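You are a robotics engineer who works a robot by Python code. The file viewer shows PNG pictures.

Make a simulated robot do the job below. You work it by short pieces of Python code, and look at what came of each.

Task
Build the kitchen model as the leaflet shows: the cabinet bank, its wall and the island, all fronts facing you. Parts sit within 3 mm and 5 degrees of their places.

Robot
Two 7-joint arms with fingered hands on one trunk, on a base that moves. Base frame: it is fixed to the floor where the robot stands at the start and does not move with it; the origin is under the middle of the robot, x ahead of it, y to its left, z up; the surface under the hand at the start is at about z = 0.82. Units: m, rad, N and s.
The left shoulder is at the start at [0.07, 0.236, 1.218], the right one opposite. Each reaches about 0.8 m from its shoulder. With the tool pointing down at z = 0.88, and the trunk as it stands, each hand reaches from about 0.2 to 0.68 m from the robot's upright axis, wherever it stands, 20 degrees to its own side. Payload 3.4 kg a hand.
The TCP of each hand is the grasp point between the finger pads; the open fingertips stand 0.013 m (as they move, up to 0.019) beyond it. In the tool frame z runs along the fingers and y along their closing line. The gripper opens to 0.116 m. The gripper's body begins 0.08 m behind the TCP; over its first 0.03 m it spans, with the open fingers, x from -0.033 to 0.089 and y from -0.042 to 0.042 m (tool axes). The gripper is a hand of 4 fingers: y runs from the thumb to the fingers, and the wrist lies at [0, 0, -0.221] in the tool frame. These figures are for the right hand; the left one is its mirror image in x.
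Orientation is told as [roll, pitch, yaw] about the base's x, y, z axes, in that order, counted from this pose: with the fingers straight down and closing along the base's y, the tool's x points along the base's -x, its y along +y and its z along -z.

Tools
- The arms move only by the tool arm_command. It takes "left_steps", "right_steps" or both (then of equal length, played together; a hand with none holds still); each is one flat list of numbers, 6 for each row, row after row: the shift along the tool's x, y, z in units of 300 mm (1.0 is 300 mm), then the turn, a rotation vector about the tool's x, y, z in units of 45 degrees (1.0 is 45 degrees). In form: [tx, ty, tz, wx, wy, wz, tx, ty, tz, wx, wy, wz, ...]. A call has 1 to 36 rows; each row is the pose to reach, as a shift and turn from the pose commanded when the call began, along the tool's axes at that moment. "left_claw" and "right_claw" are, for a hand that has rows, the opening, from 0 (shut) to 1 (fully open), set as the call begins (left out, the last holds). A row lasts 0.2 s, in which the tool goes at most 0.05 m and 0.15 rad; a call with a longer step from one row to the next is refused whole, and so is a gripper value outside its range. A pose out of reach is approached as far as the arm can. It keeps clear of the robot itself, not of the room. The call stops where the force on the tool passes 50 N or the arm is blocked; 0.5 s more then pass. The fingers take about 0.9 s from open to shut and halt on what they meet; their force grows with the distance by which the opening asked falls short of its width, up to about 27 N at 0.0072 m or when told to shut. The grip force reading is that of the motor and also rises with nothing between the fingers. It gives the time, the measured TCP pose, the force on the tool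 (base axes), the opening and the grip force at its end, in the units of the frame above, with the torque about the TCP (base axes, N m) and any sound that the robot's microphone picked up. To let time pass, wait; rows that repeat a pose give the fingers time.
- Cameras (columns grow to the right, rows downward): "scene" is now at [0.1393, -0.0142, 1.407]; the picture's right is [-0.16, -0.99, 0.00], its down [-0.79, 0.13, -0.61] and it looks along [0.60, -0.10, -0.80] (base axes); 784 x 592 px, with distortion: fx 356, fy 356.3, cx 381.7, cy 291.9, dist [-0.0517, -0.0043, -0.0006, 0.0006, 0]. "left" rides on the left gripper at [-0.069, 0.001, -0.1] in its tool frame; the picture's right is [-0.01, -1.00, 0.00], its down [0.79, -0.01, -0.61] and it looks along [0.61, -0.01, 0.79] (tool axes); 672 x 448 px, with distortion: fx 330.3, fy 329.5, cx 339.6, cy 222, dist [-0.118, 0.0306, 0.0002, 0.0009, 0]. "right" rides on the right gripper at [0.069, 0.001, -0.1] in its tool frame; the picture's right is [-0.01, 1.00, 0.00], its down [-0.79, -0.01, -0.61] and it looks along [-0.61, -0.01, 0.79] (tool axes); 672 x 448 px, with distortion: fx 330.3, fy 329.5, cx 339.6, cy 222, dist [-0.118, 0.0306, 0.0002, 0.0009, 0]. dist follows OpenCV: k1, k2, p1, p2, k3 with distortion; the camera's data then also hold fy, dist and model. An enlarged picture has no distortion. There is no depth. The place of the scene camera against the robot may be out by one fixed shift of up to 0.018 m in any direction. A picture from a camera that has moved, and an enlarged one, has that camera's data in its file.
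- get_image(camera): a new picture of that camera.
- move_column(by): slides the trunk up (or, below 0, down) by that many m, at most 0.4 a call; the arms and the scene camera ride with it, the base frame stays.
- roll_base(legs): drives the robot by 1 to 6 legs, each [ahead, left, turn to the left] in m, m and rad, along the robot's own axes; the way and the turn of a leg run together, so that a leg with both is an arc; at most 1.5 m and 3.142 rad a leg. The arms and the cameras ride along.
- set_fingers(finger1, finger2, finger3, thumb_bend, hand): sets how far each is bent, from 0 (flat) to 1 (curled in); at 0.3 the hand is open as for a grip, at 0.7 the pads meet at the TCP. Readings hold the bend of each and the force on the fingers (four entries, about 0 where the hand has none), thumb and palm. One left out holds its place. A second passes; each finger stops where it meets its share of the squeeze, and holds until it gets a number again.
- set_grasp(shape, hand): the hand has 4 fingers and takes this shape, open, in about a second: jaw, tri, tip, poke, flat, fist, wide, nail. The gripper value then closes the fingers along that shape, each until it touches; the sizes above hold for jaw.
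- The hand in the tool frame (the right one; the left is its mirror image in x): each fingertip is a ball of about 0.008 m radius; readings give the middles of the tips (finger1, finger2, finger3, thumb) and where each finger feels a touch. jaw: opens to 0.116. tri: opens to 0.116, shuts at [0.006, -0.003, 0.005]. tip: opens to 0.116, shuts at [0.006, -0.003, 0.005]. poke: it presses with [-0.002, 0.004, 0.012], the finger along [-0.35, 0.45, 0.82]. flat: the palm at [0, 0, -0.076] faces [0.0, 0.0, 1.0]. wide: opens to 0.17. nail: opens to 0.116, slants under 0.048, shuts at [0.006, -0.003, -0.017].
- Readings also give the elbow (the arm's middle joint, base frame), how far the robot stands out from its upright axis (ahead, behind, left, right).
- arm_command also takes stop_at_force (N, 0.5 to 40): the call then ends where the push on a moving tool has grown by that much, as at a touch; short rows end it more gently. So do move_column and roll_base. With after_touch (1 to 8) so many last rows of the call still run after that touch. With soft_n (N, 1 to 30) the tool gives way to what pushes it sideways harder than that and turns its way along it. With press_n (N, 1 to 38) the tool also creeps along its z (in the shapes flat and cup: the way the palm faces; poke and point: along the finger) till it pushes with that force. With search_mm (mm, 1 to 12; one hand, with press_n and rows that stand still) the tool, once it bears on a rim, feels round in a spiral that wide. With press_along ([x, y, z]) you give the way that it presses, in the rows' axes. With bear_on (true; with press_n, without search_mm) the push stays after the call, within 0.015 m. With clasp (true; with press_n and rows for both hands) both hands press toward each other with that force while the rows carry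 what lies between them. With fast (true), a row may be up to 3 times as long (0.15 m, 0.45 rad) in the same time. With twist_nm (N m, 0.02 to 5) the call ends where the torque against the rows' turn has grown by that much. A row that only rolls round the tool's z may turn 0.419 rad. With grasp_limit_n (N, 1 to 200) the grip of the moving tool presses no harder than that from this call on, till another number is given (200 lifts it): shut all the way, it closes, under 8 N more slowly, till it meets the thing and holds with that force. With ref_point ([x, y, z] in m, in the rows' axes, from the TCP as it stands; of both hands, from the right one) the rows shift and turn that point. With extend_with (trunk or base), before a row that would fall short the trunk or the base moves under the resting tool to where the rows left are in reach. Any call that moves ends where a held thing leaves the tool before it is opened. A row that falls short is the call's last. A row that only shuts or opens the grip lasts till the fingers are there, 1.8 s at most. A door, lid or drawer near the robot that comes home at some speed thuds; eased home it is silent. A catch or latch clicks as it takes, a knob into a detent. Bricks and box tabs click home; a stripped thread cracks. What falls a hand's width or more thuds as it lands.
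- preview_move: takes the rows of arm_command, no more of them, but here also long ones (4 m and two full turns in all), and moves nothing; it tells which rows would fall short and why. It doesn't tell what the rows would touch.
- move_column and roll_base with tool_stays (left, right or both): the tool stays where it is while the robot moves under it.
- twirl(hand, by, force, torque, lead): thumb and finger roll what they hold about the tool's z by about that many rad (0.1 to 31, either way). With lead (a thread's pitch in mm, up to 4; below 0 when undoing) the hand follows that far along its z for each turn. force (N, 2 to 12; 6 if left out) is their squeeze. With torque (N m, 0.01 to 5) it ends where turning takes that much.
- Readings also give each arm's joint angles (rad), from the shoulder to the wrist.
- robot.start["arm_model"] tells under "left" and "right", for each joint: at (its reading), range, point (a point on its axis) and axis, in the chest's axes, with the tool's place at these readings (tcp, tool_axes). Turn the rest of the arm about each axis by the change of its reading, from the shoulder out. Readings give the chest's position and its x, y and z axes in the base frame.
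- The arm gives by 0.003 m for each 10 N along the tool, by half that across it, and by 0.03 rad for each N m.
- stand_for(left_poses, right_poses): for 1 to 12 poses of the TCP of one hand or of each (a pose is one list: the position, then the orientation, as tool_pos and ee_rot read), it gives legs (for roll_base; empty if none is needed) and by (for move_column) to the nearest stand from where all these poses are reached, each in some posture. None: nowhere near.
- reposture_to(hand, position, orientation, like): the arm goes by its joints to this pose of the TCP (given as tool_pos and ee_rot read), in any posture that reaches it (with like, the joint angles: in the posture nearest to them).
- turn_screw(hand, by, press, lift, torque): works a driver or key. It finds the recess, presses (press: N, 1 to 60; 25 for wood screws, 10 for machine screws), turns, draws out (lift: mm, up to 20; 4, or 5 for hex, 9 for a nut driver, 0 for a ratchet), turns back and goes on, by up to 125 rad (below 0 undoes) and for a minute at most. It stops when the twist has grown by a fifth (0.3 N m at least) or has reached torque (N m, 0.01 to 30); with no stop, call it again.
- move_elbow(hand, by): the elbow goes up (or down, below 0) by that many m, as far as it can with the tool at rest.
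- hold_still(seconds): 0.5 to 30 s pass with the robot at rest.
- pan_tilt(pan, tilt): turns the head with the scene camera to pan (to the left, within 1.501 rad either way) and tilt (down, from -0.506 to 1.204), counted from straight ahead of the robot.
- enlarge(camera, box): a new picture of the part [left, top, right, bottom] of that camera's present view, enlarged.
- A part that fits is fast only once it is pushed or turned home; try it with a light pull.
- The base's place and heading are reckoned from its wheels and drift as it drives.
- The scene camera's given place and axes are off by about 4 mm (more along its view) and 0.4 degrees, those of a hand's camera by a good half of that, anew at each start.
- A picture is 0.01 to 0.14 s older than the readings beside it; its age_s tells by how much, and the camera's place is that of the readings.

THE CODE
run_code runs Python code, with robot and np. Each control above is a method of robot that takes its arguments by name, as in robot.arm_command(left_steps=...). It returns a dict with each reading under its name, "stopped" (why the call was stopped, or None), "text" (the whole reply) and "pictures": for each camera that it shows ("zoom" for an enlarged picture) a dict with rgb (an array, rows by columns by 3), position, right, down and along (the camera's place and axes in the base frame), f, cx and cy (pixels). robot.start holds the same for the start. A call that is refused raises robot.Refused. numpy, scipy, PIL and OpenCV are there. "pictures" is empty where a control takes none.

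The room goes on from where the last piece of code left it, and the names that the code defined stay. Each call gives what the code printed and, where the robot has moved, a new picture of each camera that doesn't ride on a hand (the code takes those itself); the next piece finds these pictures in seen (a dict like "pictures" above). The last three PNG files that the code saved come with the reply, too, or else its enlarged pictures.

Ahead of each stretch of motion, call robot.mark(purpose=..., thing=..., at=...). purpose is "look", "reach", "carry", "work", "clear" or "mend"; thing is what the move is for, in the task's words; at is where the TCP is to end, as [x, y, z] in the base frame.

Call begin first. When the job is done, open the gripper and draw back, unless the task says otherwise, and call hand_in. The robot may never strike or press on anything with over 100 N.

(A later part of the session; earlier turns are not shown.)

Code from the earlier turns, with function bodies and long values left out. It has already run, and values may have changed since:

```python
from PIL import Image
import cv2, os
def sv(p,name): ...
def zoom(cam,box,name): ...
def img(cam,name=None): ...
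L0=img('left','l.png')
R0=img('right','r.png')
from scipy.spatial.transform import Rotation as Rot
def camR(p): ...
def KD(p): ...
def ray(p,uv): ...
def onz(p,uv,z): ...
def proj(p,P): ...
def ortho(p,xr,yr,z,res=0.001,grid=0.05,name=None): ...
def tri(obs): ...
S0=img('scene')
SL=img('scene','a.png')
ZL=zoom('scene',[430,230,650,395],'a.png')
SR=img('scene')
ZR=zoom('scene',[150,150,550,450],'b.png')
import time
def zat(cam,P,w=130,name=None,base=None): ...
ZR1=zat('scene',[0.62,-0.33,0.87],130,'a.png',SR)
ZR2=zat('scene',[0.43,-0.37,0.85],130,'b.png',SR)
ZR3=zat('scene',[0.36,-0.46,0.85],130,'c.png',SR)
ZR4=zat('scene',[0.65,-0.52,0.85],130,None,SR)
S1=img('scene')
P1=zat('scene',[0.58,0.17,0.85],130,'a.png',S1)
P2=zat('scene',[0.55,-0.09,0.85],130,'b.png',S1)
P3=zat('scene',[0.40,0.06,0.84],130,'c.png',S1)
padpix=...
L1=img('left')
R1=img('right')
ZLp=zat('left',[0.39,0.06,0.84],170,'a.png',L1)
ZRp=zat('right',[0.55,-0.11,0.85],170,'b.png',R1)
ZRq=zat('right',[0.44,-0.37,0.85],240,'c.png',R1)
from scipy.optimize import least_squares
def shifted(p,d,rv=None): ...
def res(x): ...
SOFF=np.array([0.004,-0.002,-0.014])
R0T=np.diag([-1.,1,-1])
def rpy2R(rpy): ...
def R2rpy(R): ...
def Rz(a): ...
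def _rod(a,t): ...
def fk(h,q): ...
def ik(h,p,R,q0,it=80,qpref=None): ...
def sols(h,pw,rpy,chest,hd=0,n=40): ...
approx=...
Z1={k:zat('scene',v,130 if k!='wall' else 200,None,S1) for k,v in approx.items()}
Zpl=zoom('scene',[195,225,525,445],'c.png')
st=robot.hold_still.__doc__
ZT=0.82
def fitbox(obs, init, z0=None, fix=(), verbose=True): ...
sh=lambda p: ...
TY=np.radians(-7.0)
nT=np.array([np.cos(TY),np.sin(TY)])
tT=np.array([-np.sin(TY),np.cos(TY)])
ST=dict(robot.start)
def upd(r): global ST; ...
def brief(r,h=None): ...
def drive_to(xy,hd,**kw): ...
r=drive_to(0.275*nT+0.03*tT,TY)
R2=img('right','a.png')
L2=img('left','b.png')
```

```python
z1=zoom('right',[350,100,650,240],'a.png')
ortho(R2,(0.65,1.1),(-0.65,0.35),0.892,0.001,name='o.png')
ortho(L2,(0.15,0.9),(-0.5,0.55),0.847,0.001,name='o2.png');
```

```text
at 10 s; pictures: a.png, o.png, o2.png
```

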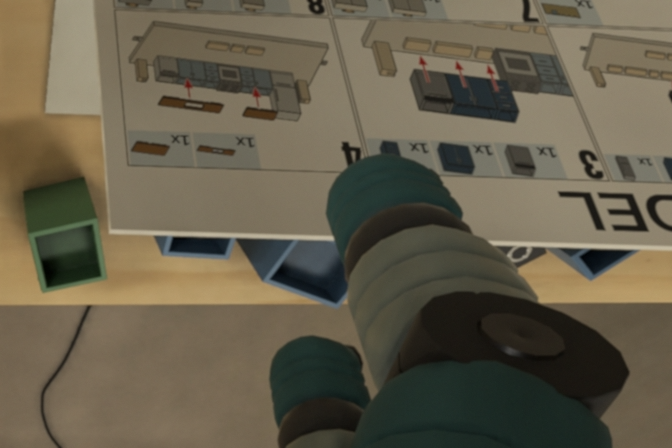

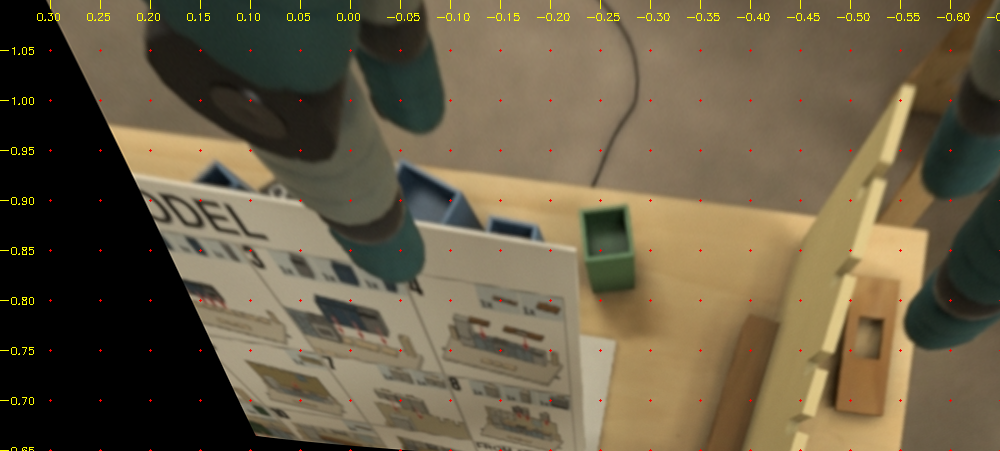

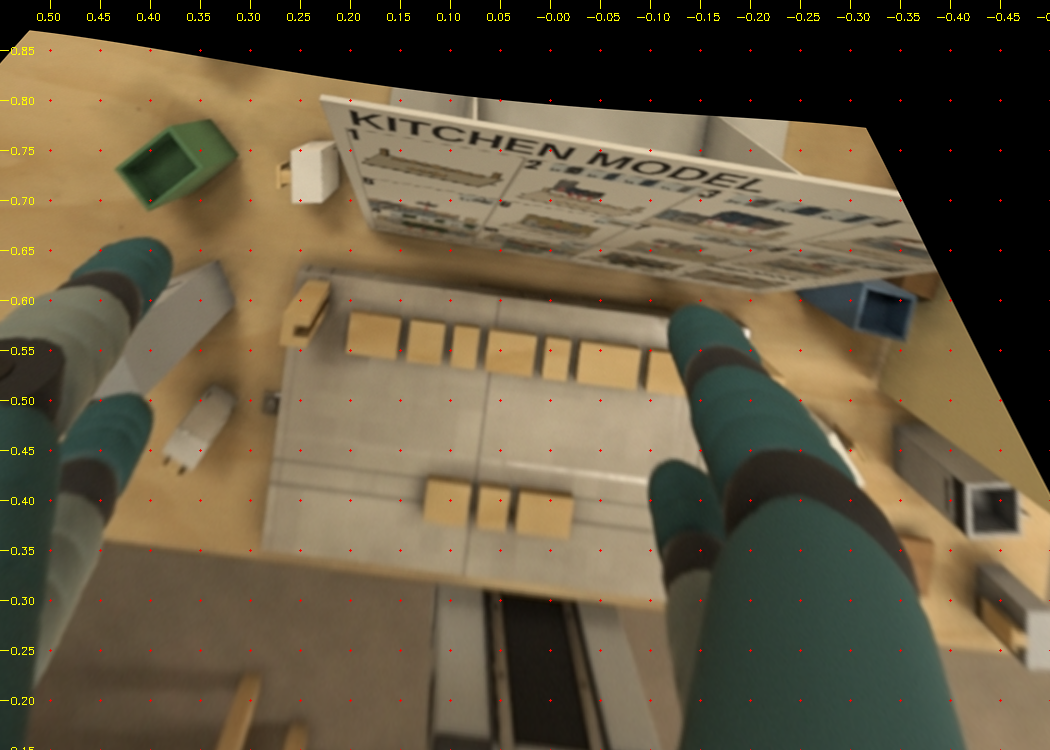

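```python
from scipy.ndimage import map_coordinates, gaussian_filter
def T4(R=np.eye(3),t=(0,0,0)):
    T=np.eye(4);T[:3,:3]=R;T[:3,3]=t;return T
def Txy(x,y,z,yaw): return T4(Rz(yaw),(x,y,z))
def app(T,P): return np.asarray(P,float)@T[:3,:3].T+T[:3,3]
inv=np.linalg.inv
def box(cx,cy,D,W,z0,z1): return (np.array([cx-D/2,cy-W/2,z0]),np.array([cx+D/2,cy+W/2,z1]))
def box_edges(b,which='tvb'):
    lo,hi=b;E=[]
    c=[(lo[0],lo[1]),(hi[0],lo[1]),(hi[0],hi[1]),(lo[0],hi[1])]
    for i in range(4):
        a,bb=c[i],c[(i+1)%4]
        if 't' in which:E.append(((*a,hi[2]),(*bb,hi[2])))
        if 'b' in which:E.append(((*a,lo[2]),(*bb,lo[2])))
        if 'v' in which:E.append(((*a,lo[2]),(*a,hi[2])))
    return E
def hidden(o,P,occ,eps=0.0003):
    h=np.zeros(len(P),bool)
    for T,(lo,hi) in occ:
        Ti=inv(T);oo=app(Ti,o);d=app(Ti,P)-oo
        with np.errstate(divide='ignore',invalid='ignore'):
            t1=(lo+eps-oo)/d;t2=(hi-eps-oo)/d
        tn=np.minimum(t1,t2).max(1);tf=np.maximum(t1,t2).min(1)
        h|=(tn<tf)&(tn<1)&(tf>0)
    return h
def prep(p):
    if 'g' not in p:
        a=np.log(p['rgb'].astype(np.float32)+18.)
        p['g']=np.stack([gaussian_filter(a[...,c],1.0) for c in range(3)])
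        r=gaussian_filter(p['rgb'].astype(np.float32),(2,2,0))
        teal=(r[...,1]>1.35*r[...,0]+4)&(r[...,2]>0.8*r[...,1])&(r[...,2]<1.08*r[...,1])
        teal=cv2.morphologyEx(teal.astype(np.uint8),cv2.MORPH_OPEN,np.ones((7,7),np.uint8))
        p['teal']=cv2.dilate(teal,np.ones((15,15),np.uint8))>0
    return p
def samples(p,E,occ,step=6):
    E=np.asarray(E,float);idx=[];ss=[]
    a=proj(p,E[:,0]);b=proj(p,E[:,1])
    for i in range(len(E)):
        if a[i,0]<-9000 or b[i,0]<-9000: n=60
        else: n=int(min(np.linalg.norm(a[i]-b[i])/step,200))
        if n<2: continue
        idx+=[i]*n; ss+=list(np.linspace(0.08,0.92,n))
    idx=np.array(idx,int);ss=np.array(ss)
    P=E[idx,0]+(E[idx,1]-E[idx,0])*ss[:,None]
    uv=proj(p,P);H,W=p['rgb'].shape[:2]
    ok=(uv[:,0]>4)&(uv[:,0]<W-5)&(uv[:,1]>4)&(uv[:,1]<H-5)
    ok&=~hidden(np.array(p['position']),P,occ)
    prep(p)
    ok[ok]&=~p['teal'][uv[ok,1].astype(int),uv[ok,0].astype(int)]
    idx,ss,P,uv=idx[ok],ss[ok],P[ok],uv[ok]
    d=E[idx,1]-E[idx,0];d/=np.linalg.norm(d,axis=1,keepdims=True)
    t=proj(p,P+d*1e-4)-uv;t/=np.linalg.norm(t,axis=1,keepdims=True)+1e-12
    return idx,ss,uv,np.c_[-t[:,1],t[:,0]]
def profiles(p,uv,n,rad):
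    off=np.arange(-rad-1,rad+1.01,0.5);t=np.c_[n[:,1],-n[:,0]]
    acc=0
    for k in (-2,0,2):
        q=uv[:,None,:]+n[:,None,:]*off[None,:,None]+t[:,None,:]*k
        acc=acc+np.stack([map_coordinates(p['g'][c],[q[...,1],q[...,0]],order=1,mode='nearest') for c in range(3)],-1)/3
    G=np.linalg.norm(acc[:,4:]-acc[:,:-4],axis=-1)/2
    return off[2:-2],G
def detect(p,E,occ,rad,thr=0.018,step=6):
    idx,ss,uv,n=samples(p,E,occ,step)
    if len(idx)==0: return idx,ss,uv,n
    off,G=profiles(p,uv,n,rad)
    pk=np.zeros_like(G,bool);pk[:,1:-1]=(G[:,1:-1]>G[:,:-2])&(G[:,1:-1]>=G[:,2:])&(G[:,1:-1]>thr)
    sc=np.where(pk,np.sqrt(G)*np.exp(-0.5*(off/(0.7*rad))**2),0)
    j=sc.argmax(1);ok=sc.max(1)>0;j=np.clip(j,1,G.shape[1]-2);r=np.arange(len(j))
    a,b,c=G[r,j-1],G[r,j],G[r,j+1];dl=0.5*(a-c)/np.where(np.abs(a-2*b+c)>1e-9,a-2*b+c,1)
    o=off[j]+0.5*np.clip(dl,-1,1)
    return idx[ok],ss[ok],(uv+n*o[:,None])[ok],n[ok]
def eres(p,E,det):
    idx,ss,m,n=det;E=np.asarray(E,float)
    if len(idx)==0: return np.zeros(0)
    P=E[idx,0]+(E[idx,1]-E[idx,0])*ss[:,None]
    return ((proj(p,P)-m)*n).sum(1)
def overlay(p,E,occ=(),name=None,det=None,im=None,col=(255,0,255)):
    if im is None: im=p['rgb'].copy()
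    idx,ss,uv,n=samples(p,E,occ,5)
    for u in uv: cv2.circle(im,(int(round(u[0]*16)),int(round(u[1]*16))),10,col,-1,cv2.LINE_AA,4)
    if name: Image.fromarray(im).save(name)
    return im
def coarse(pics,Ef,occf,x0,grids):
    # Ef(x): edges ; grids: dict index->offsets ; linearised search
    import itertools
    keys=list(grids);D=np.array(list(itertools.product(*[grids[k] for k in keys])));S=np.zeros(len(D))
    for p in pics:
        E=np.asarray(Ef(x0));idx,ss,uv,n=samples(p,E,occf(x0),8)
        if len(idx)==0: continue
        J=[]
        for k in keys:
            x=np.array(x0,float);x[k]+=1e-4;J.append(eres(p,Ef(x),(idx,ss,uv,n))/1e-4)
        O=D@np.array(J);rad=int(min(np.abs(O).max()+3,160))
        off,G=profiles(p,uv,n,rad);G=gaussian_filter(np.minimum(G,0.08),(0,3))
        j=np.clip(np.round((O-off[0])/0.5).astype(int),0,len(off)-1)
        S+=G[np.arange(len(idx))[None,:],j].sum(1)
    x=np.array(x0,float);x[keys]+=D[S.argmax()];return x
def refine(pics,Ef,occf,x0,free,rads=(8,4,2.5),prior=None,verbose=True):
    x=np.array(x0,float);free=list(free)
    for rad in rads:
        dets=[detect(p,Ef(x),occf(x),rad) for p in pics]
        def f(v):
            xx=x.copy();xx[free]=v;E=Ef(xx)
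            r=[eres(p,E,d) for p,d in zip(pics,dets)]
            if prior is not None: r.append(prior(xx))
            return np.concatenate(r)
        s=least_squares(f,x[free],loss='cauchy',f_scale=max(0.6,rad/4),x_scale=1e-3);x[free]=s.x
    if verbose: print('  n',[len(d[0]) for d in dets],'med|r| %.2f px'%np.median(np.abs(s.fun)))
    return x
# plate model (frame: bank centre line, z=0 on pad tops, x toward the back, y left)
# geo: 10 centres y, 10 widths, depth, island x, pad height, post y, post x, post D, post W, post H
c3=0.042
GEO=np.array([0.1500,0.0968,0.0568,0.010,-0.0365,-0.0898,-0.1511,0.0555,0.0085,-0.0445, 0.0512,0.035,0.0248,0.047,0.0244,0.0609,0.0412,0.044,0.0296,0.0548, 0.0406,-0.1595,0.008, 0.205,0.030,0.026,0.024,0.06])
GEO[:10]+=0.005
def plate_boxes(g):
    B=[box(0 if i<7 else g[21],g[i],g[20],g[10+i],-g[22],0) for i in range(10)]
    return B
def plate_E(g,T,pads=range(10),which='t'):
    B=plate_boxes(g);E=[]
    for i in pads:E+=box_edges(B[i],which)
    return app(T,np.array(E))
for k,(p,uv) in padpix.items():
    c=onz(sh(p),uv,0.847).mean(0); print(k,c[:2]@nT,c[:2]@tT)
print('post',onz(sh(P2),[(693,127),(772,138),(775,208),(691,199)],0.847+0.06))
```

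```text
0 0.5395883267376993 0.24605890989744927
1 0.5394241248991136 0.1928544270127935
2 0.53926171451152 0.1528107745370224
4 0.5387567560667874 0.05940841187958269
5 0.5386948510241558 0.0061706988075240585
6 0.5383568980098454 -0.0549947351044836
7 0.3801043052377453 0.15129901822243494
8 0.3800056518723717 0.10421837831878078
9 0.37951994928162186 0.051328153851136434
post [[ 0.5675 -0.1723  0.907 ]
 [ 0.5644 -0.1952  0.907 ]
 [ 0.5377 -0.1921  0.907 ]
 [ 0.5398 -0.1682  0.907 ]]
at 10 s; pictures: none, as the robot has not moved
```

```python
GEO[:10]=np.array([0.2461,0.1929,0.1528,0.106,0.0594,0.0062,-0.055,0.1513,0.1042,0.0513])-0.098
c=0.539*nT+0.098*tT
PL0=np.array([c[0],c[1],0.847,np.radians(-7.23)])
pics0=[sh(p) for p in (P1,P2,P3,Zpl)]
def Ef(x): return plate_E(x[4:],Txy(*x[:4]),which='tb')
def occf(x): return [(Txy(*x[:4]),b) for b in plate_boxes(x[4:])]
x=np.r_[PL0,GEO]
x=refine(pics0,Ef,occf,x,[0,3]+list(range(4,27)),rads=(7,4,2.5))
GEO=x[4:].copy();PL0=x[:4].copy()
print(PL0,np.degrees(PL0[3]));print(GEO[:10]*1000);print(GEO[10:20]*1000);print(GEO[20:23]*1000)
overlay(pics0[3],Ef(x),occf(x),'a.png')
S2=img('scene')
Q1=zat('scene',[0.57,0.14,0.85],140,None,S2);Q2=zat('scene',[0.54,-0.05,0.85],140,None,S2)
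QL1=zat('left',[0.56,0.1,0.85],200,None,L2);QL2=zat('left',[0.39,0.05,0.85],130,None,L2)
overlay(sh(Q1),Ef(x),occf(x),'b.png');overlay(QL1,Ef(x),occf(x),'c.png');
```

```text
n [375, 386, 422, 434] med|r| 0.17 px
[ 0.547   0.0316  0.847  -0.127 ] -7.275157021662929
[ 148.5374   95.379    55.2068    8.4024  -38.5965  -91.8966 -153.11     52.8064    5.5603  -47.1915]
[50.9666 35.1191 25.0595 48.4131 24.4855 60.9773 40.962  43.9001 29.8409 55.0456]
[  40.9307 -159.2123    9.1793]
at 10 s; pictures: a.png, b.png, c.png
```

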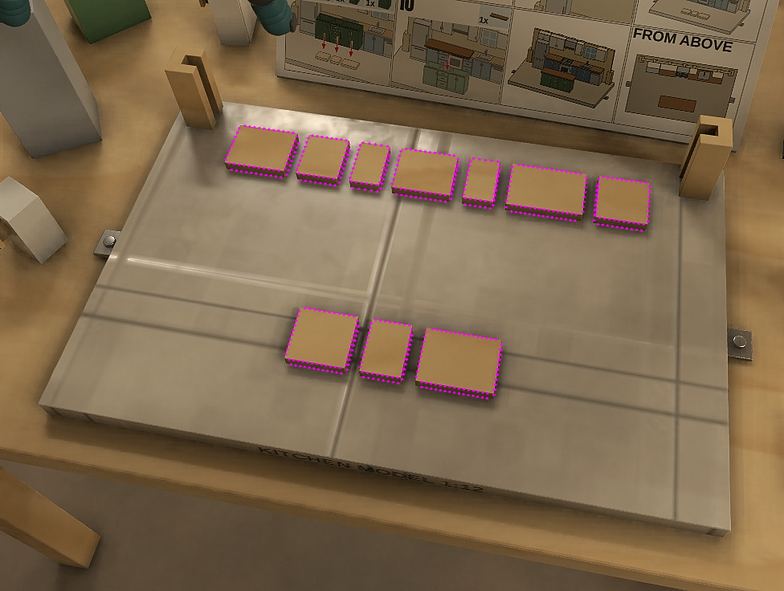

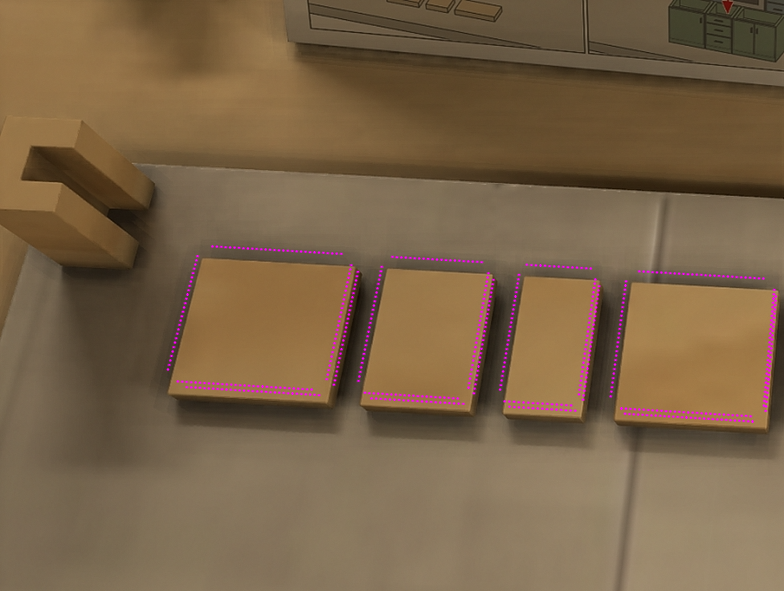

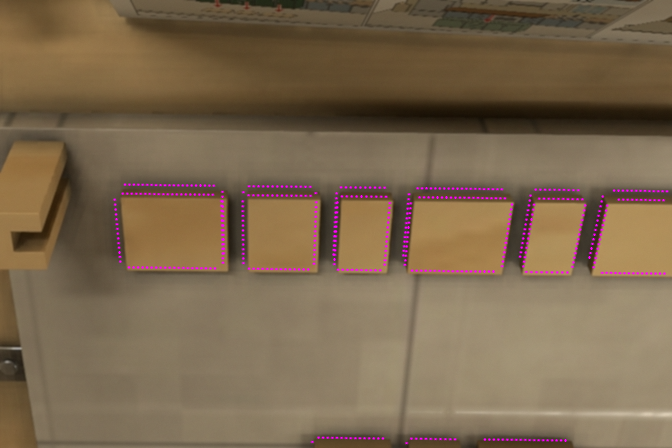

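```python
CAL={'left':np.zeros(6),'right':np.zeros(6),'scene':np.r_[np.zeros(6),SOFF]}
STAND=1
def tag(p,cam,stand,hd): p['cam']=cam;p['stand']=stand;p['hd']=hd;return p
for p in [P1,P2,P3,Zpl,S0,S1,SL,SR,ZL,ZR,ZR1,ZR2,ZR3,ZR4]+list(Z1.values()):tag(p,'scene',0,0.002)
for p in [ZLp,L0,L1]:tag(p,'left',0,0.002)
for p in [ZRp,ZRq,R0,R1]:tag(p,'right',0,0.002)
for p in [Q1,Q2,S2]:tag(p,'scene',1,-0.123)
for p in [QL1,QL2,L2]:tag(p,'left',1,-0.123)
tag(R2,'right',1,-0.123)
def cal(p,C=None):
    C=C or CAL;c=C[p['cam']];prep(p)
    d=camR(p)@c[:3]
    if p['cam']=='scene': d=d+Rz(p['hd'])@c[6:9]
    return shifted(p,d,c[3:6])
def img(cam,name=None):
    p=robot.get_image(camera=cam)['pictures'][cam];tag(p,cam,STAND,ST['robot x, y, heading'][2])
    if name: sv(p,name)
    return p
def zoom(cam,box,name=None):
    p=robot.enlarge(camera=cam,box=[int(round(b)) for b in box])['pictures']['zoom'];tag(p,cam,STAND,ST['robot x, y, heading'][2])
    if name: sv(p,name)
    return p
def zat(cam,P,w=130,name=None,base=None):
    if base is None: base=img(cam)
    H,W=base['rgb'].shape[:2]
    u,v=proj(cal(base),P)[0]; h=w*H/W
    l=min(max(u-w/2,0),W-w); t=min(max(v-h/2,0),H-h)
    return zoom(cam,[l,t,l+w,t+h],name)
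PL={0:PL0.copy(),1:PL0.copy()}
OBS=[]  # (raw picture, edge spec, detections)
def plate_occ(x): return [(Txy(*x[:4]),b) for b in plate_boxes(GEO)]
def add_plate(p,pads=range(10),occ=(),rng_=0.006,name=None,x0=None):
    pc=cal(p);pads=list(pads);x0=PL[p['stand']] if x0 is None else x0
    Ef=lambda x:plate_E(GEO,Txy(*x[:4]),pads,'t');Eb=lambda x:plate_E(GEO,Txy(*x[:4]),pads,'tb')
    oc=lambda x:plate_occ(x)+list(occ)
    g=np.arange(-rng_,rng_+1e-6,0.0005)
    x=coarse([pc],Eb,oc,x0,{0:g,1:g,2:[-0.003,0,0.003]})
    x=refine([pc],Eb,oc,x,[0,1,2,3],rads=(5,3),prior=lambda xx:np.array([(xx[2]-x0[2])/0.002,(xx[3]-x0[3])/0.005]),verbose=False)
    det=detect(pc,Ef(x),oc(x),2.5)
    OBS.append((p,pads,det))
    print(p['cam'],p['stand'],'d',(x-x0)*1000,'n',len(det[0]),'med %.2f'%np.median(np.abs(eres(pc,Ef(x),det))))
    if name: overlay(pc,Eb(x),oc(x),name)
    return x
for p in (P1,P2,P3,Zpl,ZLp,ZRp,Q1,Q2,QL1,QL2): add_plate(p)
def bundle(geo=True,verbose=True,zfix=None):
    global GEO
    stands=sorted({p['stand'] for p,_,_ in OBS})
    x0=np.r_[CAL['left'],CAL['right'],CAL['scene'],PL[0][2],np.concatenate([PL[s][[0,1,3]] for s in stands]),GEO[:22] if geo else []]
    ns=len(stands)
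    def un(x):
        C={'left':x[:6],'right':x[6:12],'scene':x[12:21]}
        P={s:np.array([x[22+3*i],x[23+3*i],x[21],x[24+3*i]]) for i,s in enumerate(stands)}
        g=GEO.copy()
        if geo:g[:22]=x[22+3*ns:]
        return C,P,g
    sig=np.r_[[0.002]*3,[0.003]*3,[0.002]*3,[0.003]*3,[0.003,0.003,0.005],[0.005]*3,[0.01]*3]
    def f(x):
        C,P,g=un(x);r=[]
        for p,pads,det in OBS:
            e=eres(cal(p,C),plate_E(g,Txy(*P[p['stand']]),pads),det)
            e=np.sign(e)*np.sqrt(np.log1p((e/0.7)**2))*0.7
            r.append(e/0.5*np.sqrt(12/max(len(e),12)))
        r.append(x[:21]/sig)
        if geo:r.append([(g[:7].mean()-GEO[:7].mean())/1e-4])
        if zfix is not None:r.append([(x[21]-zfix)/0.0004])
        return np.concatenate(r)
    s=least_squares(f,x0,x_scale=1e-3,max_nfev=25)
    C,P,g=un(s.x);CAL.update(C);PL.update(P);GEO=g
    if verbose:
        sd=np.sqrt(np.diag(np.linalg.pinv(s.jac.T@s.jac)))
        for k in C:print(k,(C[k]*1000).round(1))
        print('sd',(sd[:22]*1000).round(1))
        for k in P:print(k,P[k])
        if geo:print((GEO[:22]*1000).round(1))
        print([round(float(np.median(np.abs(eres(cal(p),plate_E(GEO,Txy(*PL[p['stand']]),pads),det)))),2) for p,pads,det in OBS])
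t=time.time();bundle();print(time.time()-t)
```

```text
scene 0 d [ 0.2636  0.0369 -0.204   0.8604] n 255 med 0.14
scene 0 d [-0.0401  0.0036 -0.0559  0.5135] n 268 med 0.08
scene 0 d [-0.0196  0.0705  0.0629  0.4835] n 283 med 0.10
scene 0 d [ 0.1207  0.1709  0.0038 -0.031 ] n 296 med 0.10
left 0 d [-2.3955 -1.7111 -3.7697 -1.819 ] n 259 med 0.19
right 0 d [-1.2103 -0.0974  1.8664 -2.8226] n 186 med 0.16
scene 1 d [-3.8248 -1.6401 -0.5047  1.7686] n 344 med 0.14
scene 1 d [-3.9058 -1.385  -0.215   2.2852] n 367 med 0.27
left 1 d [-5.8446 -1.408  -6.4428 -0.1118] n 272 med 0.35
left 1 d [-5.7555 -0.7612 -6.3173  1.276 ] n 187 med 0.28
left [ 1.4  1.6 -1.3 -2.8  4.9  1.9]
right [ 1.5 -0.6  1.3  0.3  0.3  0.1]
scene [  0.2   0.4   3.7   1.5   3.3   2.5   4.7  -2.1 -14.8]
sd [1.6 1.5 1.5 1.3 1.5 1.8 1.6 1.6 1.5 2.7 2.6 2.1 2.9 2.9 4.5 1.  1.7 1.7 3.9 3.4 4.2 1.8]
0 [ 0.5433  0.0285  0.8531 -0.13  ]
1 [ 0.5447  0.0272  0.8531 -0.1287]
[ 146.    93.7   54.3    8.2  -37.8  -90.1 -150.4   52.     5.6  -46.2   50.2   34.5   24.6   47.4   24.5   60.2   40.4   43.3   29.5   54.1   40.3
 -156.5]
[0.16, 0.17, 0.16, 0.21, 0.13, 0.11, 0.14, 0.14, 0.24, 0.22]
9.935149669647217
at 10 s; pictures: none, as the robot has not moved
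```

```python
robot.mark(purpose="reach",thing="blue door cabinet",at=[0.613,-0.294,0.89])
r=upd(robot.set_grasp(shape='tri',hand='right'))
print(r['right_fingertips'],r['right_bend'],r['right_opening'],r['right_shape'])
S2=img('scene')
z=zoom('scene',[520,60,780,260],'a.png')
R3=img('right','b.png')
```

```text
[[0.019, 0.0667, 0.0049], [-0.0191, 0.0662, 0.005], [-0.0185, -0.066, 0.0051], [0.0194, -0.0659, 0.0048]] [0.3, 0.3, 0.3, 0.3] 0.116 tri
at 11 s; pictures: scene, a.png, b.png
```

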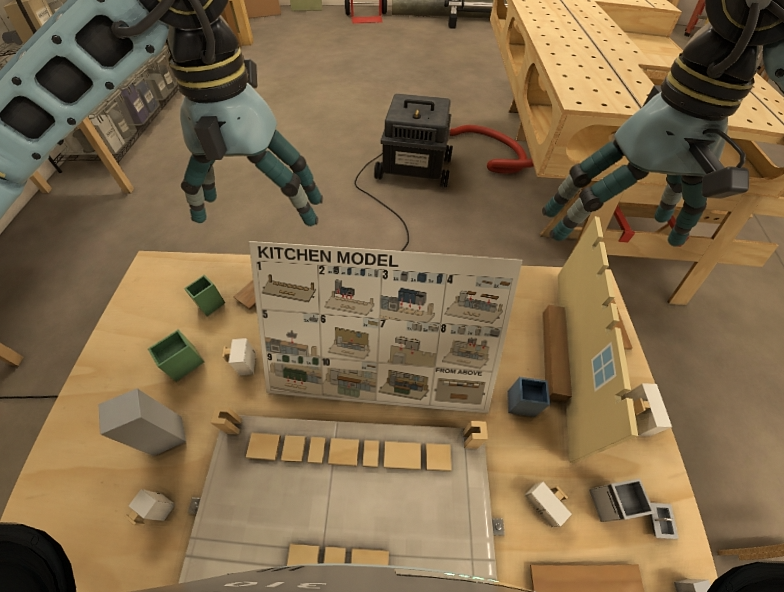

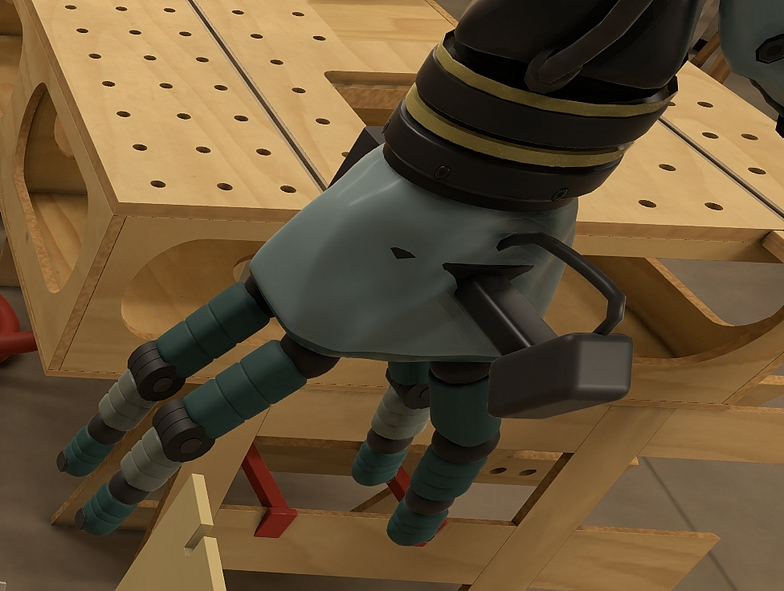

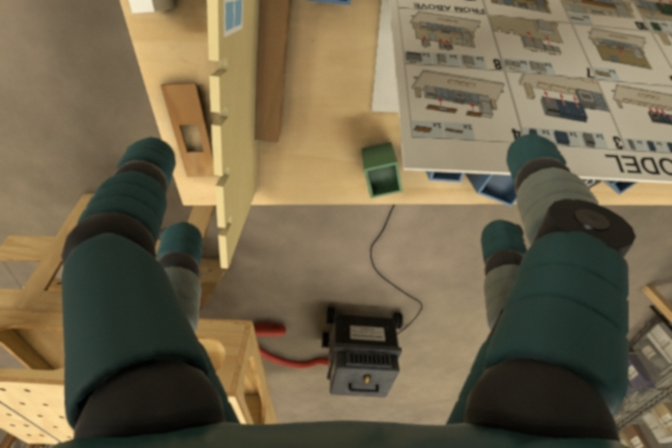

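```python
zc2=zoom('left',[340,260,480,400],'a.png')
zl1=zoom('left',[210,0,410,133],'b.png')
zs1=zoom('scene',[225,215,385,335],'c.png')
zs2=zoom('scene',[440,230,600,350],None)
```

```text
at 11 s; pictures: a.png, b.png, c.png
```

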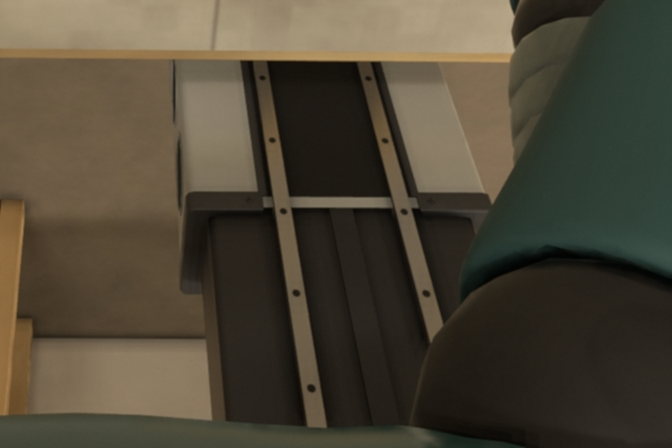

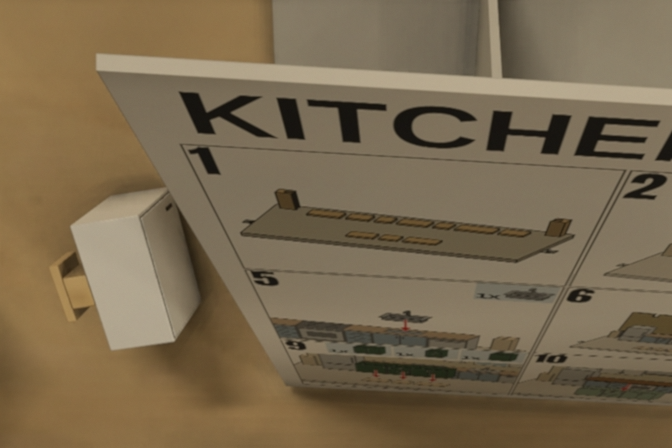

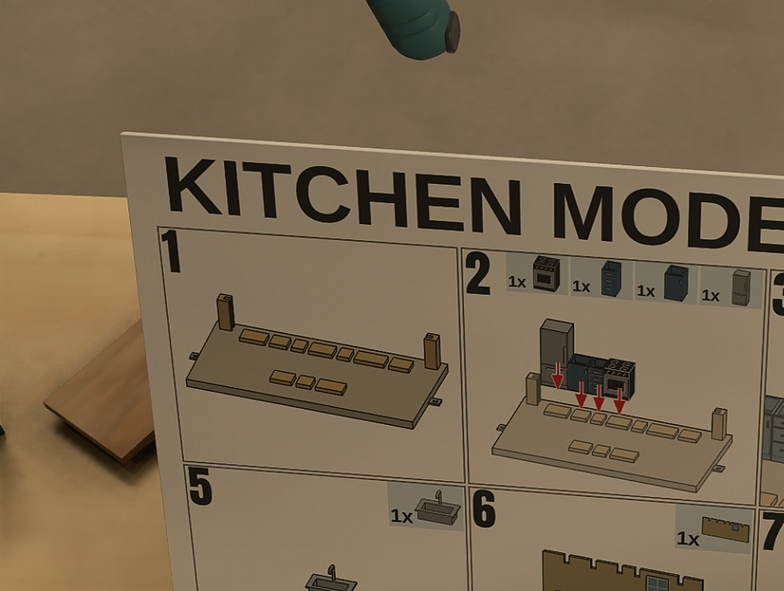

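```python
LT1,e=tri([(cal(zl1),(96,70)),(cal(zs1),(120.5,134))]);print(LT1,e)
LT2,e=tri([(cal(tag(z1,'right',1,-0.123)),(110,231)),(cal(S2),(521.5,260))]);print(LT2,e)
ch=np.array(ST['chest position']);hd=-0.123
def torob(P): return (np.array(P)-[ch[0],ch[1],0])@Rz(hd)
c2=cal(zc2);o=torob(c2['position']);d=ray(c2,[(340,202),(338,192),(186,192),(490,192),(313,62)])@Rz(hd)
t=(0-o[1])/d[:,1];print(o+d*t[:,None])
xf=(o+d*t[:,None])[1,0];print(o+d*((xf-o[0])/d[:,0])[:,None])
te=onz(c2,[(0,58),(500,62)],0.822);print('table edge',torob(te),te[:,:2]@nT)
def segdist(a,b,c,d):
    s=np.linspace(0,1,30)[:,None];P=a+(b-a)*s
    u=d-c;t=np.clip(((P-c)@u)/(u@u),0,1)[:,None]
    return np.linalg.norm(P-(c+u*t),axis=1).min()
for rel in (0,20,35,50):
  a=np.radians(rel); nax=0.272+0.055*np.cos(a)-0.095*np.sin(a)-0.03
  for cz in (1.32,1.40):
    chest=np.r_[nax*nT+0.08*tT,cz]
    s=sols('right',[0.865,-0.165,0.893],[0,0,1.45],chest,TY+a,25)
    cl=[segdist(e,w,LT1,LT2) for q,e,w in s]
    print(rel,round(nax,3),cz,len(s),(np.round([min(cl),max(cl)],3) if s else None))
```

```text
[0.8083 0.1571 1.0904] [0.00039497411120482007, 0.0003949741112048173]
[ 0.7433 -0.2523  1.0871] [4.667369823502842e-05, 4.667369823498662e-05]
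[[-0.0597  0.      0.907 ]
 [-0.0593  0.      0.8992]
 [-1.1438  0.      0.1359]
 [ 0.1718  0.      1.0619]
 [-0.0513  0.      0.7861]]
[[-0.0593  0.0001  0.9073]
 [-0.0593  0.      0.8992]
 [-0.0593  0.1059  0.8996]
 [-0.0593 -0.1063  0.8988]
 [-0.0593 -0.0023  0.7788]]
table edge [[-0.009   0.2388  0.822 ]
 [-0.011  -0.1254  0.822 ]] [0.2655 0.2631]
0 0.297 1.32 13 [0.043 0.081]
0 0.297 1.4 0 None
20 0.261 1.32 18 [0.027 0.092]
20 0.261 1.4 16 [0.057 0.094]
35 0.233 1.32 18 [0.021 0.095]
35 0.233 1.4 23 [0.049 0.099]
50 0.205 1.32 15 [0.021 0.099]
50 0.205 1.4 12 [0.052 0.099]
at 11 s; pictures: none, as the robot has not moved
```

```python
def pose(h): return np.array(ST[h+'_tool_pos'],float),rpy2R(ST[h+'_ee_rot'])
def Tt(h): p,R=pose(h); return T4(R,p)
def yawnow(h):
    # unwrapped yaw, consistent with joint 7
    y=ST[h+'_ee_rot'][2];q=ST[h+'_joint angles'];hd=ST['robot x, y, heading'][2]
    q0=np.array(q,float);q0[6]=0;R=fk(h,q0)[1];y0=R2rpy(R)[2]
    y0=y0%(2*np.pi) if h=='right' else y0
    g=hd+y0+(q[6] if h=='left' else -q[6])
    return y+2*np.pi*np.round((g-y)/(2*np.pi))
def mkpath(h,wps,v=0.045,w=0.14,blend=0.04,vend=None,ease=2):
    # wps: (pos, yaw[, tilt rotvec in base axes]); returns list of (pos,R)
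    p0,R0=pose(h);y0=yawnow(h);t0=Rot.from_matrix(R0@R0T.T@Rz(-y0)).as_rotvec()
    K=[np.r_[p0,y0,t0]]
    for wp in wps:
        K.append(np.r_[wp[0],K[-1][3] if wp[1] is None else wp[1],wp[2] if len(wp)>2 else np.zeros(3)])
    K=np.array(K);pts=[K[0]]
    for i in range(1,len(K)-1):
        a,b,c=K[i-1],K[i],K[i+1];la=np.linalg.norm((b-a)[:3]);lc=np.linalg.norm((c-b)[:3])
        bl=blend[i-1] if hasattr(blend,'__len__') else blend
        fa=min(0.5,bl/max(la,1e-6));fc=min(0.5,bl/max(lc,1e-6))
        A=b+(a-b)*fa;C=b+(c-b)*fc
        pts+=list(np.linspace(pts[-1],A,30)[1:])
        for s in np.linspace(0,1,20)[1:]:pts.append((1-s)**2*A+2*s*(1-s)*b+s*s*C)
    pts+=list(np.linspace(pts[-1],K[-1],60)[1:]);pts=np.array(pts)
    d=np.diff(pts,axis=0);dl=np.linalg.norm(d[:,:3],axis=1);da=np.hypot(d[:,3],np.linalg.norm(d[:,4:],axis=1))
    vv=np.full(len(dl),v)
    if vend is not None:
        rem=np.cumsum(dl[::-1])[::-1];vv=np.minimum(v,np.sqrt(vend**2+0.006*rem))
    dt=np.maximum(dl/vv,da/w)+1e-9;T=np.r_[0,np.cumsum(dt)]
    n=max(int(np.ceil(T[-1]+0.5*ease)),1)
    prof=np.minimum(1,np.minimum(np.arange(1,n+1),np.arange(n,0,-1))/(1+0.5*ease))
    while prof.sum()<T[-1]:
        n+=1;prof=np.minimum(1,np.minimum(np.arange(1,n+1),np.arange(n,0,-1))/(1+0.5*ease))
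    s=np.cumsum(prof)/prof.sum()*T[-1]
    X=np.stack([np.interp(s,T,pts[:,j]) for j in range(7)],1)
    return [(x[:3],Rot.from_rotvec(x[4:]).as_matrix()@Rz(x[3])@R0T) for x in X]
def rows(h,path):
    p0,R0=pose(h);out=[];prev=np.zeros(3)
    for p,R in path:
        rv=Rot.from_matrix(R0.T@R).as_rotvec();a=np.linalg.norm(rv)
        if a>1e-6:
            alt=rv*(1-2*np.pi/a)
            if np.linalg.norm(alt-prev)<np.linalg.norm(rv-prev):rv=alt
        prev=rv;out+=list(R0.T@(p-p0)/0.3)+list(rv/(np.pi/4))
    return [float(x) for x in out]
def play(paths,claw=None,show=True,**kw):
    n=max(len(p) for p in paths.values());a={}
    for h,p in paths.items():
        a[h+'_steps']=rows(h,list(p)+[p[-1]]*(n-len(p)))
        if claw and claw.get(h) is not None:a[h+'_claw']=float(np.clip(claw[h]/0.116,0,1))
    r=upd(robot.arm_command(**a,**kw))
    if show: brief(r,list(paths)[0] if len(paths)==1 else None)
    return r
def go(h,wps,claw=None,v=0.045,w=0.14,blend=0.04,vend=None,ease=2,hold=0,**kw):
    p=mkpath(h,wps,v,w,blend,vend,ease);p+=[p[-1]]*hold
    return play({h:p},{h:claw},**kw)
def prev(h,wps,**k):
    p=mkpath(h,wps,**k);r=robot.preview_move(**{h+'_steps':rows(h,p)});print(len(p),'rows:',r['text']);return r
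def nt(n,t,z=None):
    v=n*nT+t*tT
    return v if z is None else np.r_[v,z]
def armpts(h):
    ax=np.array(ST['chest axes']).T;pts=fk(h,ST[h+'_joint angles'])[2]@ax.T+ST['chest position'];return pts
def leafclear(h):
    p=armpts(h);return round(segdist(p[3],p[5],LT1,LT2),3)
robot.mark(purpose="reach",thing="blue drawer cabinet",at=[0.86,-0.165,0.89])
r=upd(robot.move_column(by=0.065))
r=drive_to(nt(0.247,0.22),TY+np.radians(25));STAND=2;PL[2]=PL[1].copy();brief(r)
r=upd(robot.pan_tilt(pan=-0.62,tilt=1.1))
print(np.degrees([yawnow('left'),yawnow('right')]))
R3=img('right','a.png');L3=img('left','b.png')
```

```text
left pos [0.6617 0.4774 1.2756] rot [ 0.3  0.1 17.9] F [-0.1, -0.1, -0.1] open 0.1159 gf 0.1 elb [0.4326, 0.6445, 1.3723] q [1.47, 0.686, -1.087, 1.759, -1.574, 1.997, -0.518]
right pos [0.7692 0.084  1.2861] rot [ 0.1  0.1 17.9] F [0.2, -0.6, 0.3] open 0.116 gf 0.2 elb [0.6457, -0.1615, 1.3785] q [1.459, 0.944, -1.037, 1.866, -1.503, 2.014, 2.491]
t 14.0 stopped None base [0.274, 0.1856, 0.313] chest [0.2756, 0.1808, 1.3833] {}
[17.9336 17.9909]
at 15 s; pictures: scene, a.png, b.png
```

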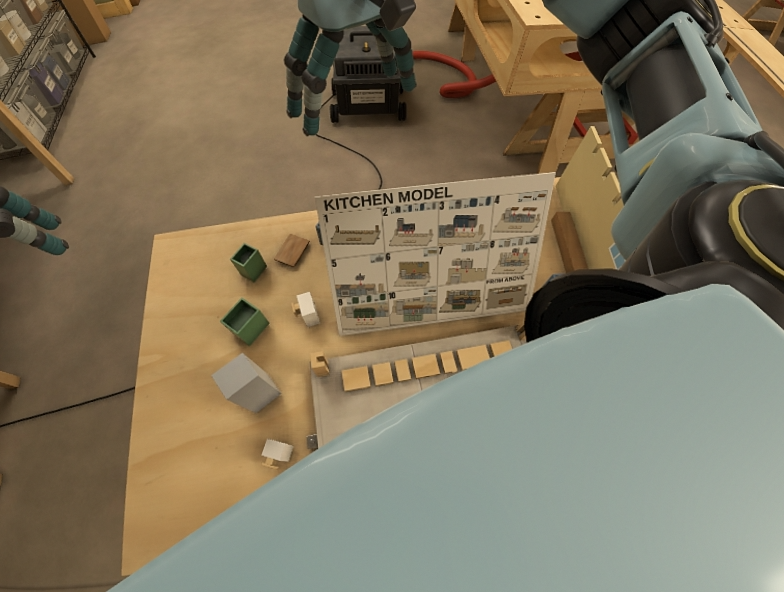

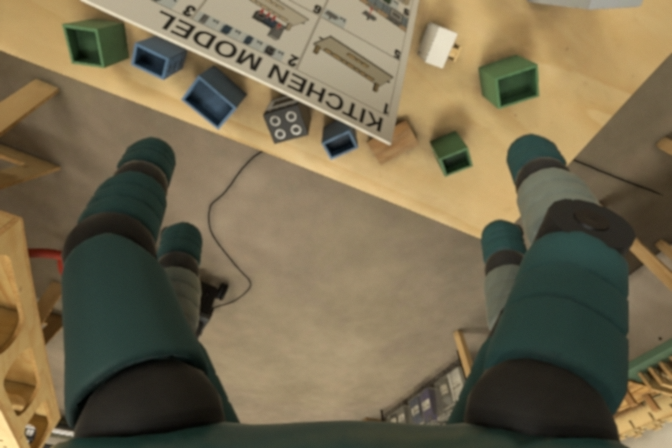

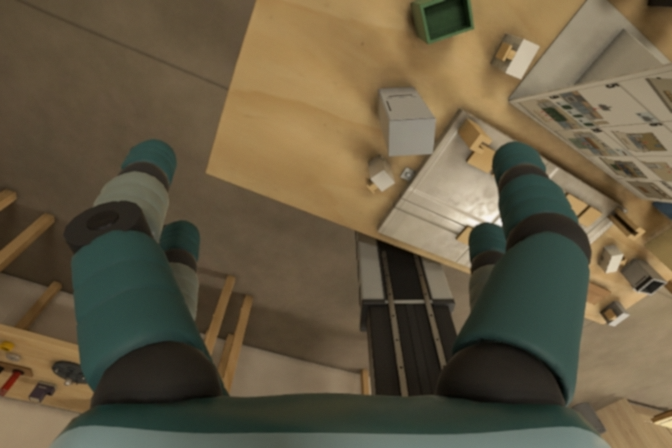

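```python
H1=zoom('right',[55,5,255,138],'a.png')
H2=zoom('right',[250,70,430,190],'b.png')
H3=zoom('right',[390,10,560,185],'c.png')
```

```text
at 15 s; pictures: a.png, b.png, c.png
```

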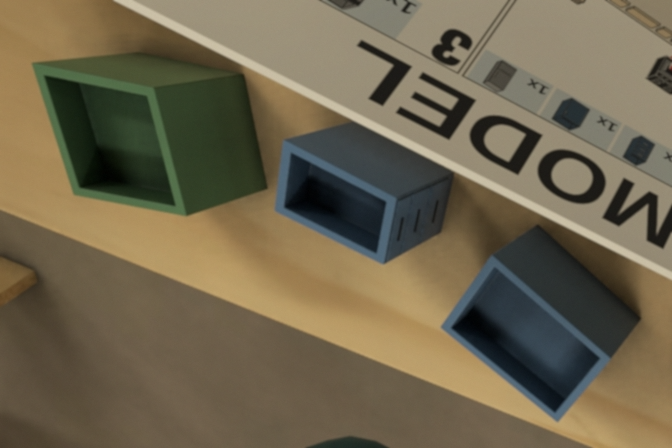

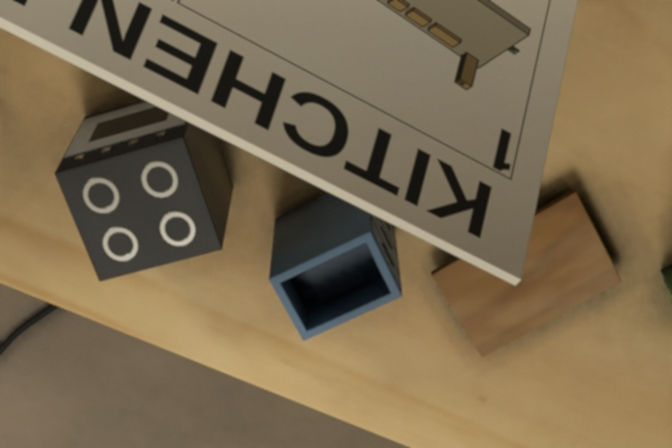

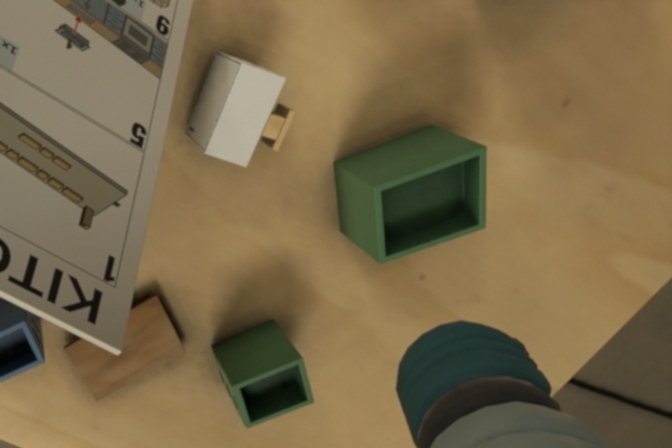

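```python
ZT=0.822
PARTS={}
PARTS['drA']=fitbox([(cal(H1),[((1,-1,1),(283,141)),((-1,-1,1),(396,197)),((-1,1,1),(385,263)),((1,1,1),(275,208)),((-1,-1,0),(453,173)),((-1,1,0),(441,230))])],[0.86,-0.165,-1.7,0.05,0.034,0.072])
PARTS['dbl']=fitbox([(cal(H1),[((1,1,1),(494,256)),((1,-1,1),(610,358)),((-1,-1,1),(559,421)),((-1,1,1),(442,326)),((1,1,0),(540,225)),((1,-1,0),(640,319))])],[0.89,-0.08,2.8,0.05,0.07,0.072])
PARTS['stove']=fitbox([(cal(H2),[((-1,-1,1),(55,172)),((-1,1,1),(183,139)),((1,1,1),(220,249)),((1,-1,1),(100,281)),((1,1,0),(233,185)),((-1,-1,0),(85,118))])],[0.89,0.06,0.5,0.05,0.057,0.075])
PARTS['drB']=fitbox([(cal(H2),[((-1,-1,1),(372,232)),((-1,1,1),(402,295)),((1,-1,1),(270,277)),((1,1,1),(305,339)),((1,-1,0),(276,220))])],[0.91,0.135,-0.9,0.05,0.034,0.072])
PARTS['g3']=fitbox([(cal(H1),[((-1,-1,1),(33,64)),((-1,1,1),(156,86)),((1,1,1),(187,215)),((1,-1,1),(74,194)),((-1,1,0),(243,74)),((1,1,0),(266,189)),((-1,-1,0),(140,52))])],[0.87,-0.26,0,0.05,0.05,0.072])
PARTS['g1']=fitbox([(cal(H3),[((-1,-1,1),(372,187)),((-1,1,1),(486,146)),((1,1,1),(485,227)),((1,-1,1),(380,262)),((-1,-1,0),(333,161)),((1,-1,0),(341,232)),((-1,1,0),(432,125))])],[0.75,0.37,0.5,0.05,0.063,0.072])
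PARTS['g2']=fitbox([(cal(H3),[((-1,-1,1),(231,386)),((-1,1,1),(302,360)),((1,1,1),(314,401)),((1,-1,1),(247,428)),((-1,-1,0),(211,346)),((-1,1,0),(273,320))])],[0.9,0.35,0.5,0.04,0.05,0.072])
for k,v in PARTS.items():
    u=(LT1-LT2)[:2];u/=np.linalg.norm(u);print(k,'n,t',v[:2]@nT,v[:2]@tT,'behind leaflet',(v[:2]-LT2[:2])@[u[1],-u[0]])
S3=img('scene')
q=zat('scene',[0.56,0.12,0.85],140,None,S3);x=add_plate(q,range(6),name='a.png')
```

```text
xy 0.8647 -0.1638 yaw -100.6  D 0.0500 W 0.0320 H 0.0702 z0 0.8220 rms 0.41mm
xy 0.9037 -0.0722 yaw 151.1  D 0.0484 W 0.0688 H 0.0713 z0 0.8220 rms 0.40mm
xy 0.9025 0.0475 yaw 32.6  D 0.0488 W 0.0561 H 0.0770 z0 0.8220 rms 0.39mm
xy 0.9132 0.1385 yaw -46.9  D 0.0495 W 0.0333 H 0.0686 z0 0.8220 rms 0.27mm
xy 0.8683 -0.2597 yaw 6.7  D 0.0526 W 0.0494 H 0.0703 z0 0.8220 rms 0.65mm
xy 0.7398 0.3606 yaw 38.1  D 0.0491 W 0.0637 H 0.0700 z0 0.8220 rms 0.49mm
xy 0.8820 0.3323 yaw 43.4  D 0.0370 W 0.0494 H 0.0710 z0 0.8220 rms 0.59mm
drA n,t 0.8781948390167933 -0.0572039648851404 behind leaflet 0.10596226392939001
dbl n,t 0.90575611548881 0.03850503876459735 behind leaflet 0.13013822615916681
stove n,t 0.8900088792607648 0.1571827067220238 behind leaflet 0.11022417781411885
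drB n,t 0.8895243761770352 0.24879247576073918 behind leaflet 0.10651599582506101
g3 n,t 0.8934602483292763 -0.15192450253008502 behind leaflet 0.12455167193340548
g1 n,t 0.6903870171984805 0.44804750401009197 behind leaflet -0.09951029520560574
g2 n,t 0.8349691650959652 0.43726788561004026 behind leaflet 0.045361653445227385
scene 2 d [0.688  3.0489 1.37   0.8776] n 339 med 0.15
at 15 s; pictures: a.png
```

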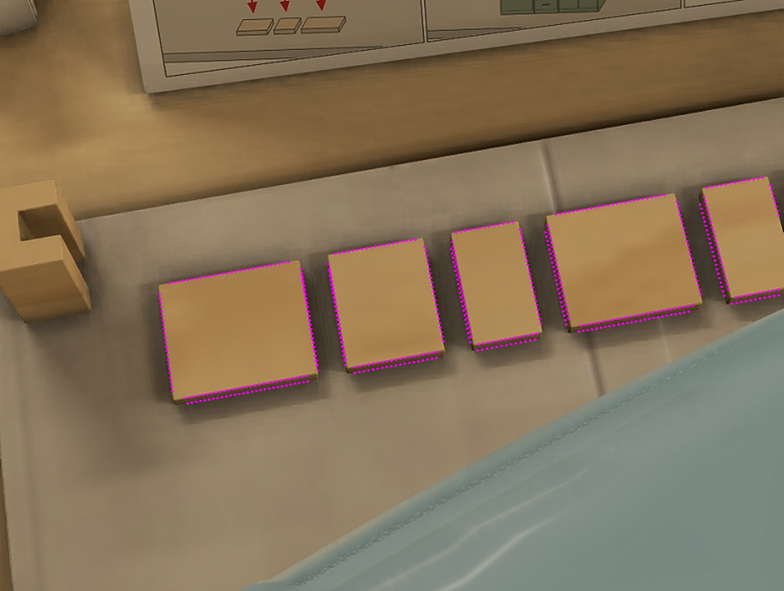

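```python
PL[2]=x.copy();PL[2][2]=PL[0][2]
ch=np.array(ST['chest position']);hd=ST['robot x, y, heading'][2]
for k,yaw in (('drB',133.1),('stove',122.6),('drA',169.4),('dbl',61.1),('g3',96.7)):
  for dz,dt in ((0,0),(-0.04,0),(-0.08,0),(-0.04,0.05)):
    s=sols('right',[*PARTS[k][:2],0.888],[0,0,np.radians(yaw)],ch+[*(dt*tT),dz],hd,14)
    cl=[segdist(e,w,LT1,LT2) for q,e,w in s]
    print(k,dz,dt,len(s),(np.round([min(cl),max(cl)],3) if s else None),(np.round(s[int(np.argmax(cl))][0],2) if s else ''))
b=PARTS['drB']
prev('right',[([b[0],b[1],1.14],np.radians(133.1)),([b[0],b[1],0.888],np.radians(133.1))]);
```

```text
drB 0 0 0 None 
drB -0.04 0 7 [0.057 0.073] [ 1.33  0.14 -2.52  0.42 -0.7   1.   -0.31]
drB -0.08 0 9 [0.035 0.079] [ 1.52  0.23 -2.53  0.71  2.38 -0.96  2.94]
drB -0.04 0.05 7 [0.048 0.083] [ 1.43  0.35 -2.44  0.73 -0.88  0.9  -0.25]
stove 0 0 9 [0.058 0.087] [ 1.32  0.36 -2.5   0.62 -0.75  0.84 -0.21]
stove -0.04 0 8 [0.041 0.088] [ 1.45  0.49 -2.39  0.85 -0.99  0.87 -0.07]
stove -0.08 0 8 [0.021 0.081] [ 1.43  0.65 -2.05  1.01 -1.34  1.04  0.06]
stove -0.04 0.05 7 [0.033 0.088] [ 1.44  0.66 -2.29  0.95 -1.12  0.88 -0.09]
drA 0 0 6 [0.051 0.089] [ 1.38  0.83 -2.54  0.84 -0.72  0.73 -1.4 ]
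drA -0.04 0 10 [0.055 0.086] [ 1.49  0.98 -2.41  1.02 -1.03  0.81 -1.24]
drA -0.08 0 6 [0.015 0.066] [ 1.    1.18 -1.41  1.15 -1.62  1.15 -1.1 ]
drA -0.04 0.05 8 [0.048 0.084] [ 1.45  1.03 -2.4   0.92  2.21 -0.83  1.73]
dbl 0 0 9 [0.061 0.095] [ 1.23  0.64 -2.2   0.62  2.15 -0.89 -2.47]
dbl -0.04 0 10 [0.053 0.096] [ 1.41  0.75 -2.29  0.86 -1.04  0.89  0.78]
dbl -0.08 0 8 [0.022 0.093] [ 1.54  0.83 -2.3   1.01 -1.13  0.94  0.86]
dbl -0.04 0.05 9 [0.063 0.098] [ 1.47  0.77 -2.52  0.84 -0.79  0.83  0.6 ]
g3 0 0 0 None 
g3 -0.04 0 6 [0.053 0.086] [ 1.24  0.98 -2.22  0.6  -0.83  0.94 -0.37]
g3 -0.08 0 8 [0.041 0.087] [ 1.54  1.06 -2.5   0.81 -0.81  0.93 -0.31]
g3 -0.04 0.05 0 None 
21 rows: right hand would fall short: row 20, 21 (row 20: the arm is stretched; short by 0.006 m and 0.0 rad; the last pose is in reach with the trunk moved by -0.05 m; with extend_with the robot looks for a place from which the rows are in reach)
right fingertips at the last pose, as now bent (base frame): [[0.876, 0.079, 0.883], [0.85, 0.107, 0.883], [0.947, 0.197, 0.883], [0.973, 0.169, 0.883]]
at 15 s; pictures: scene
```

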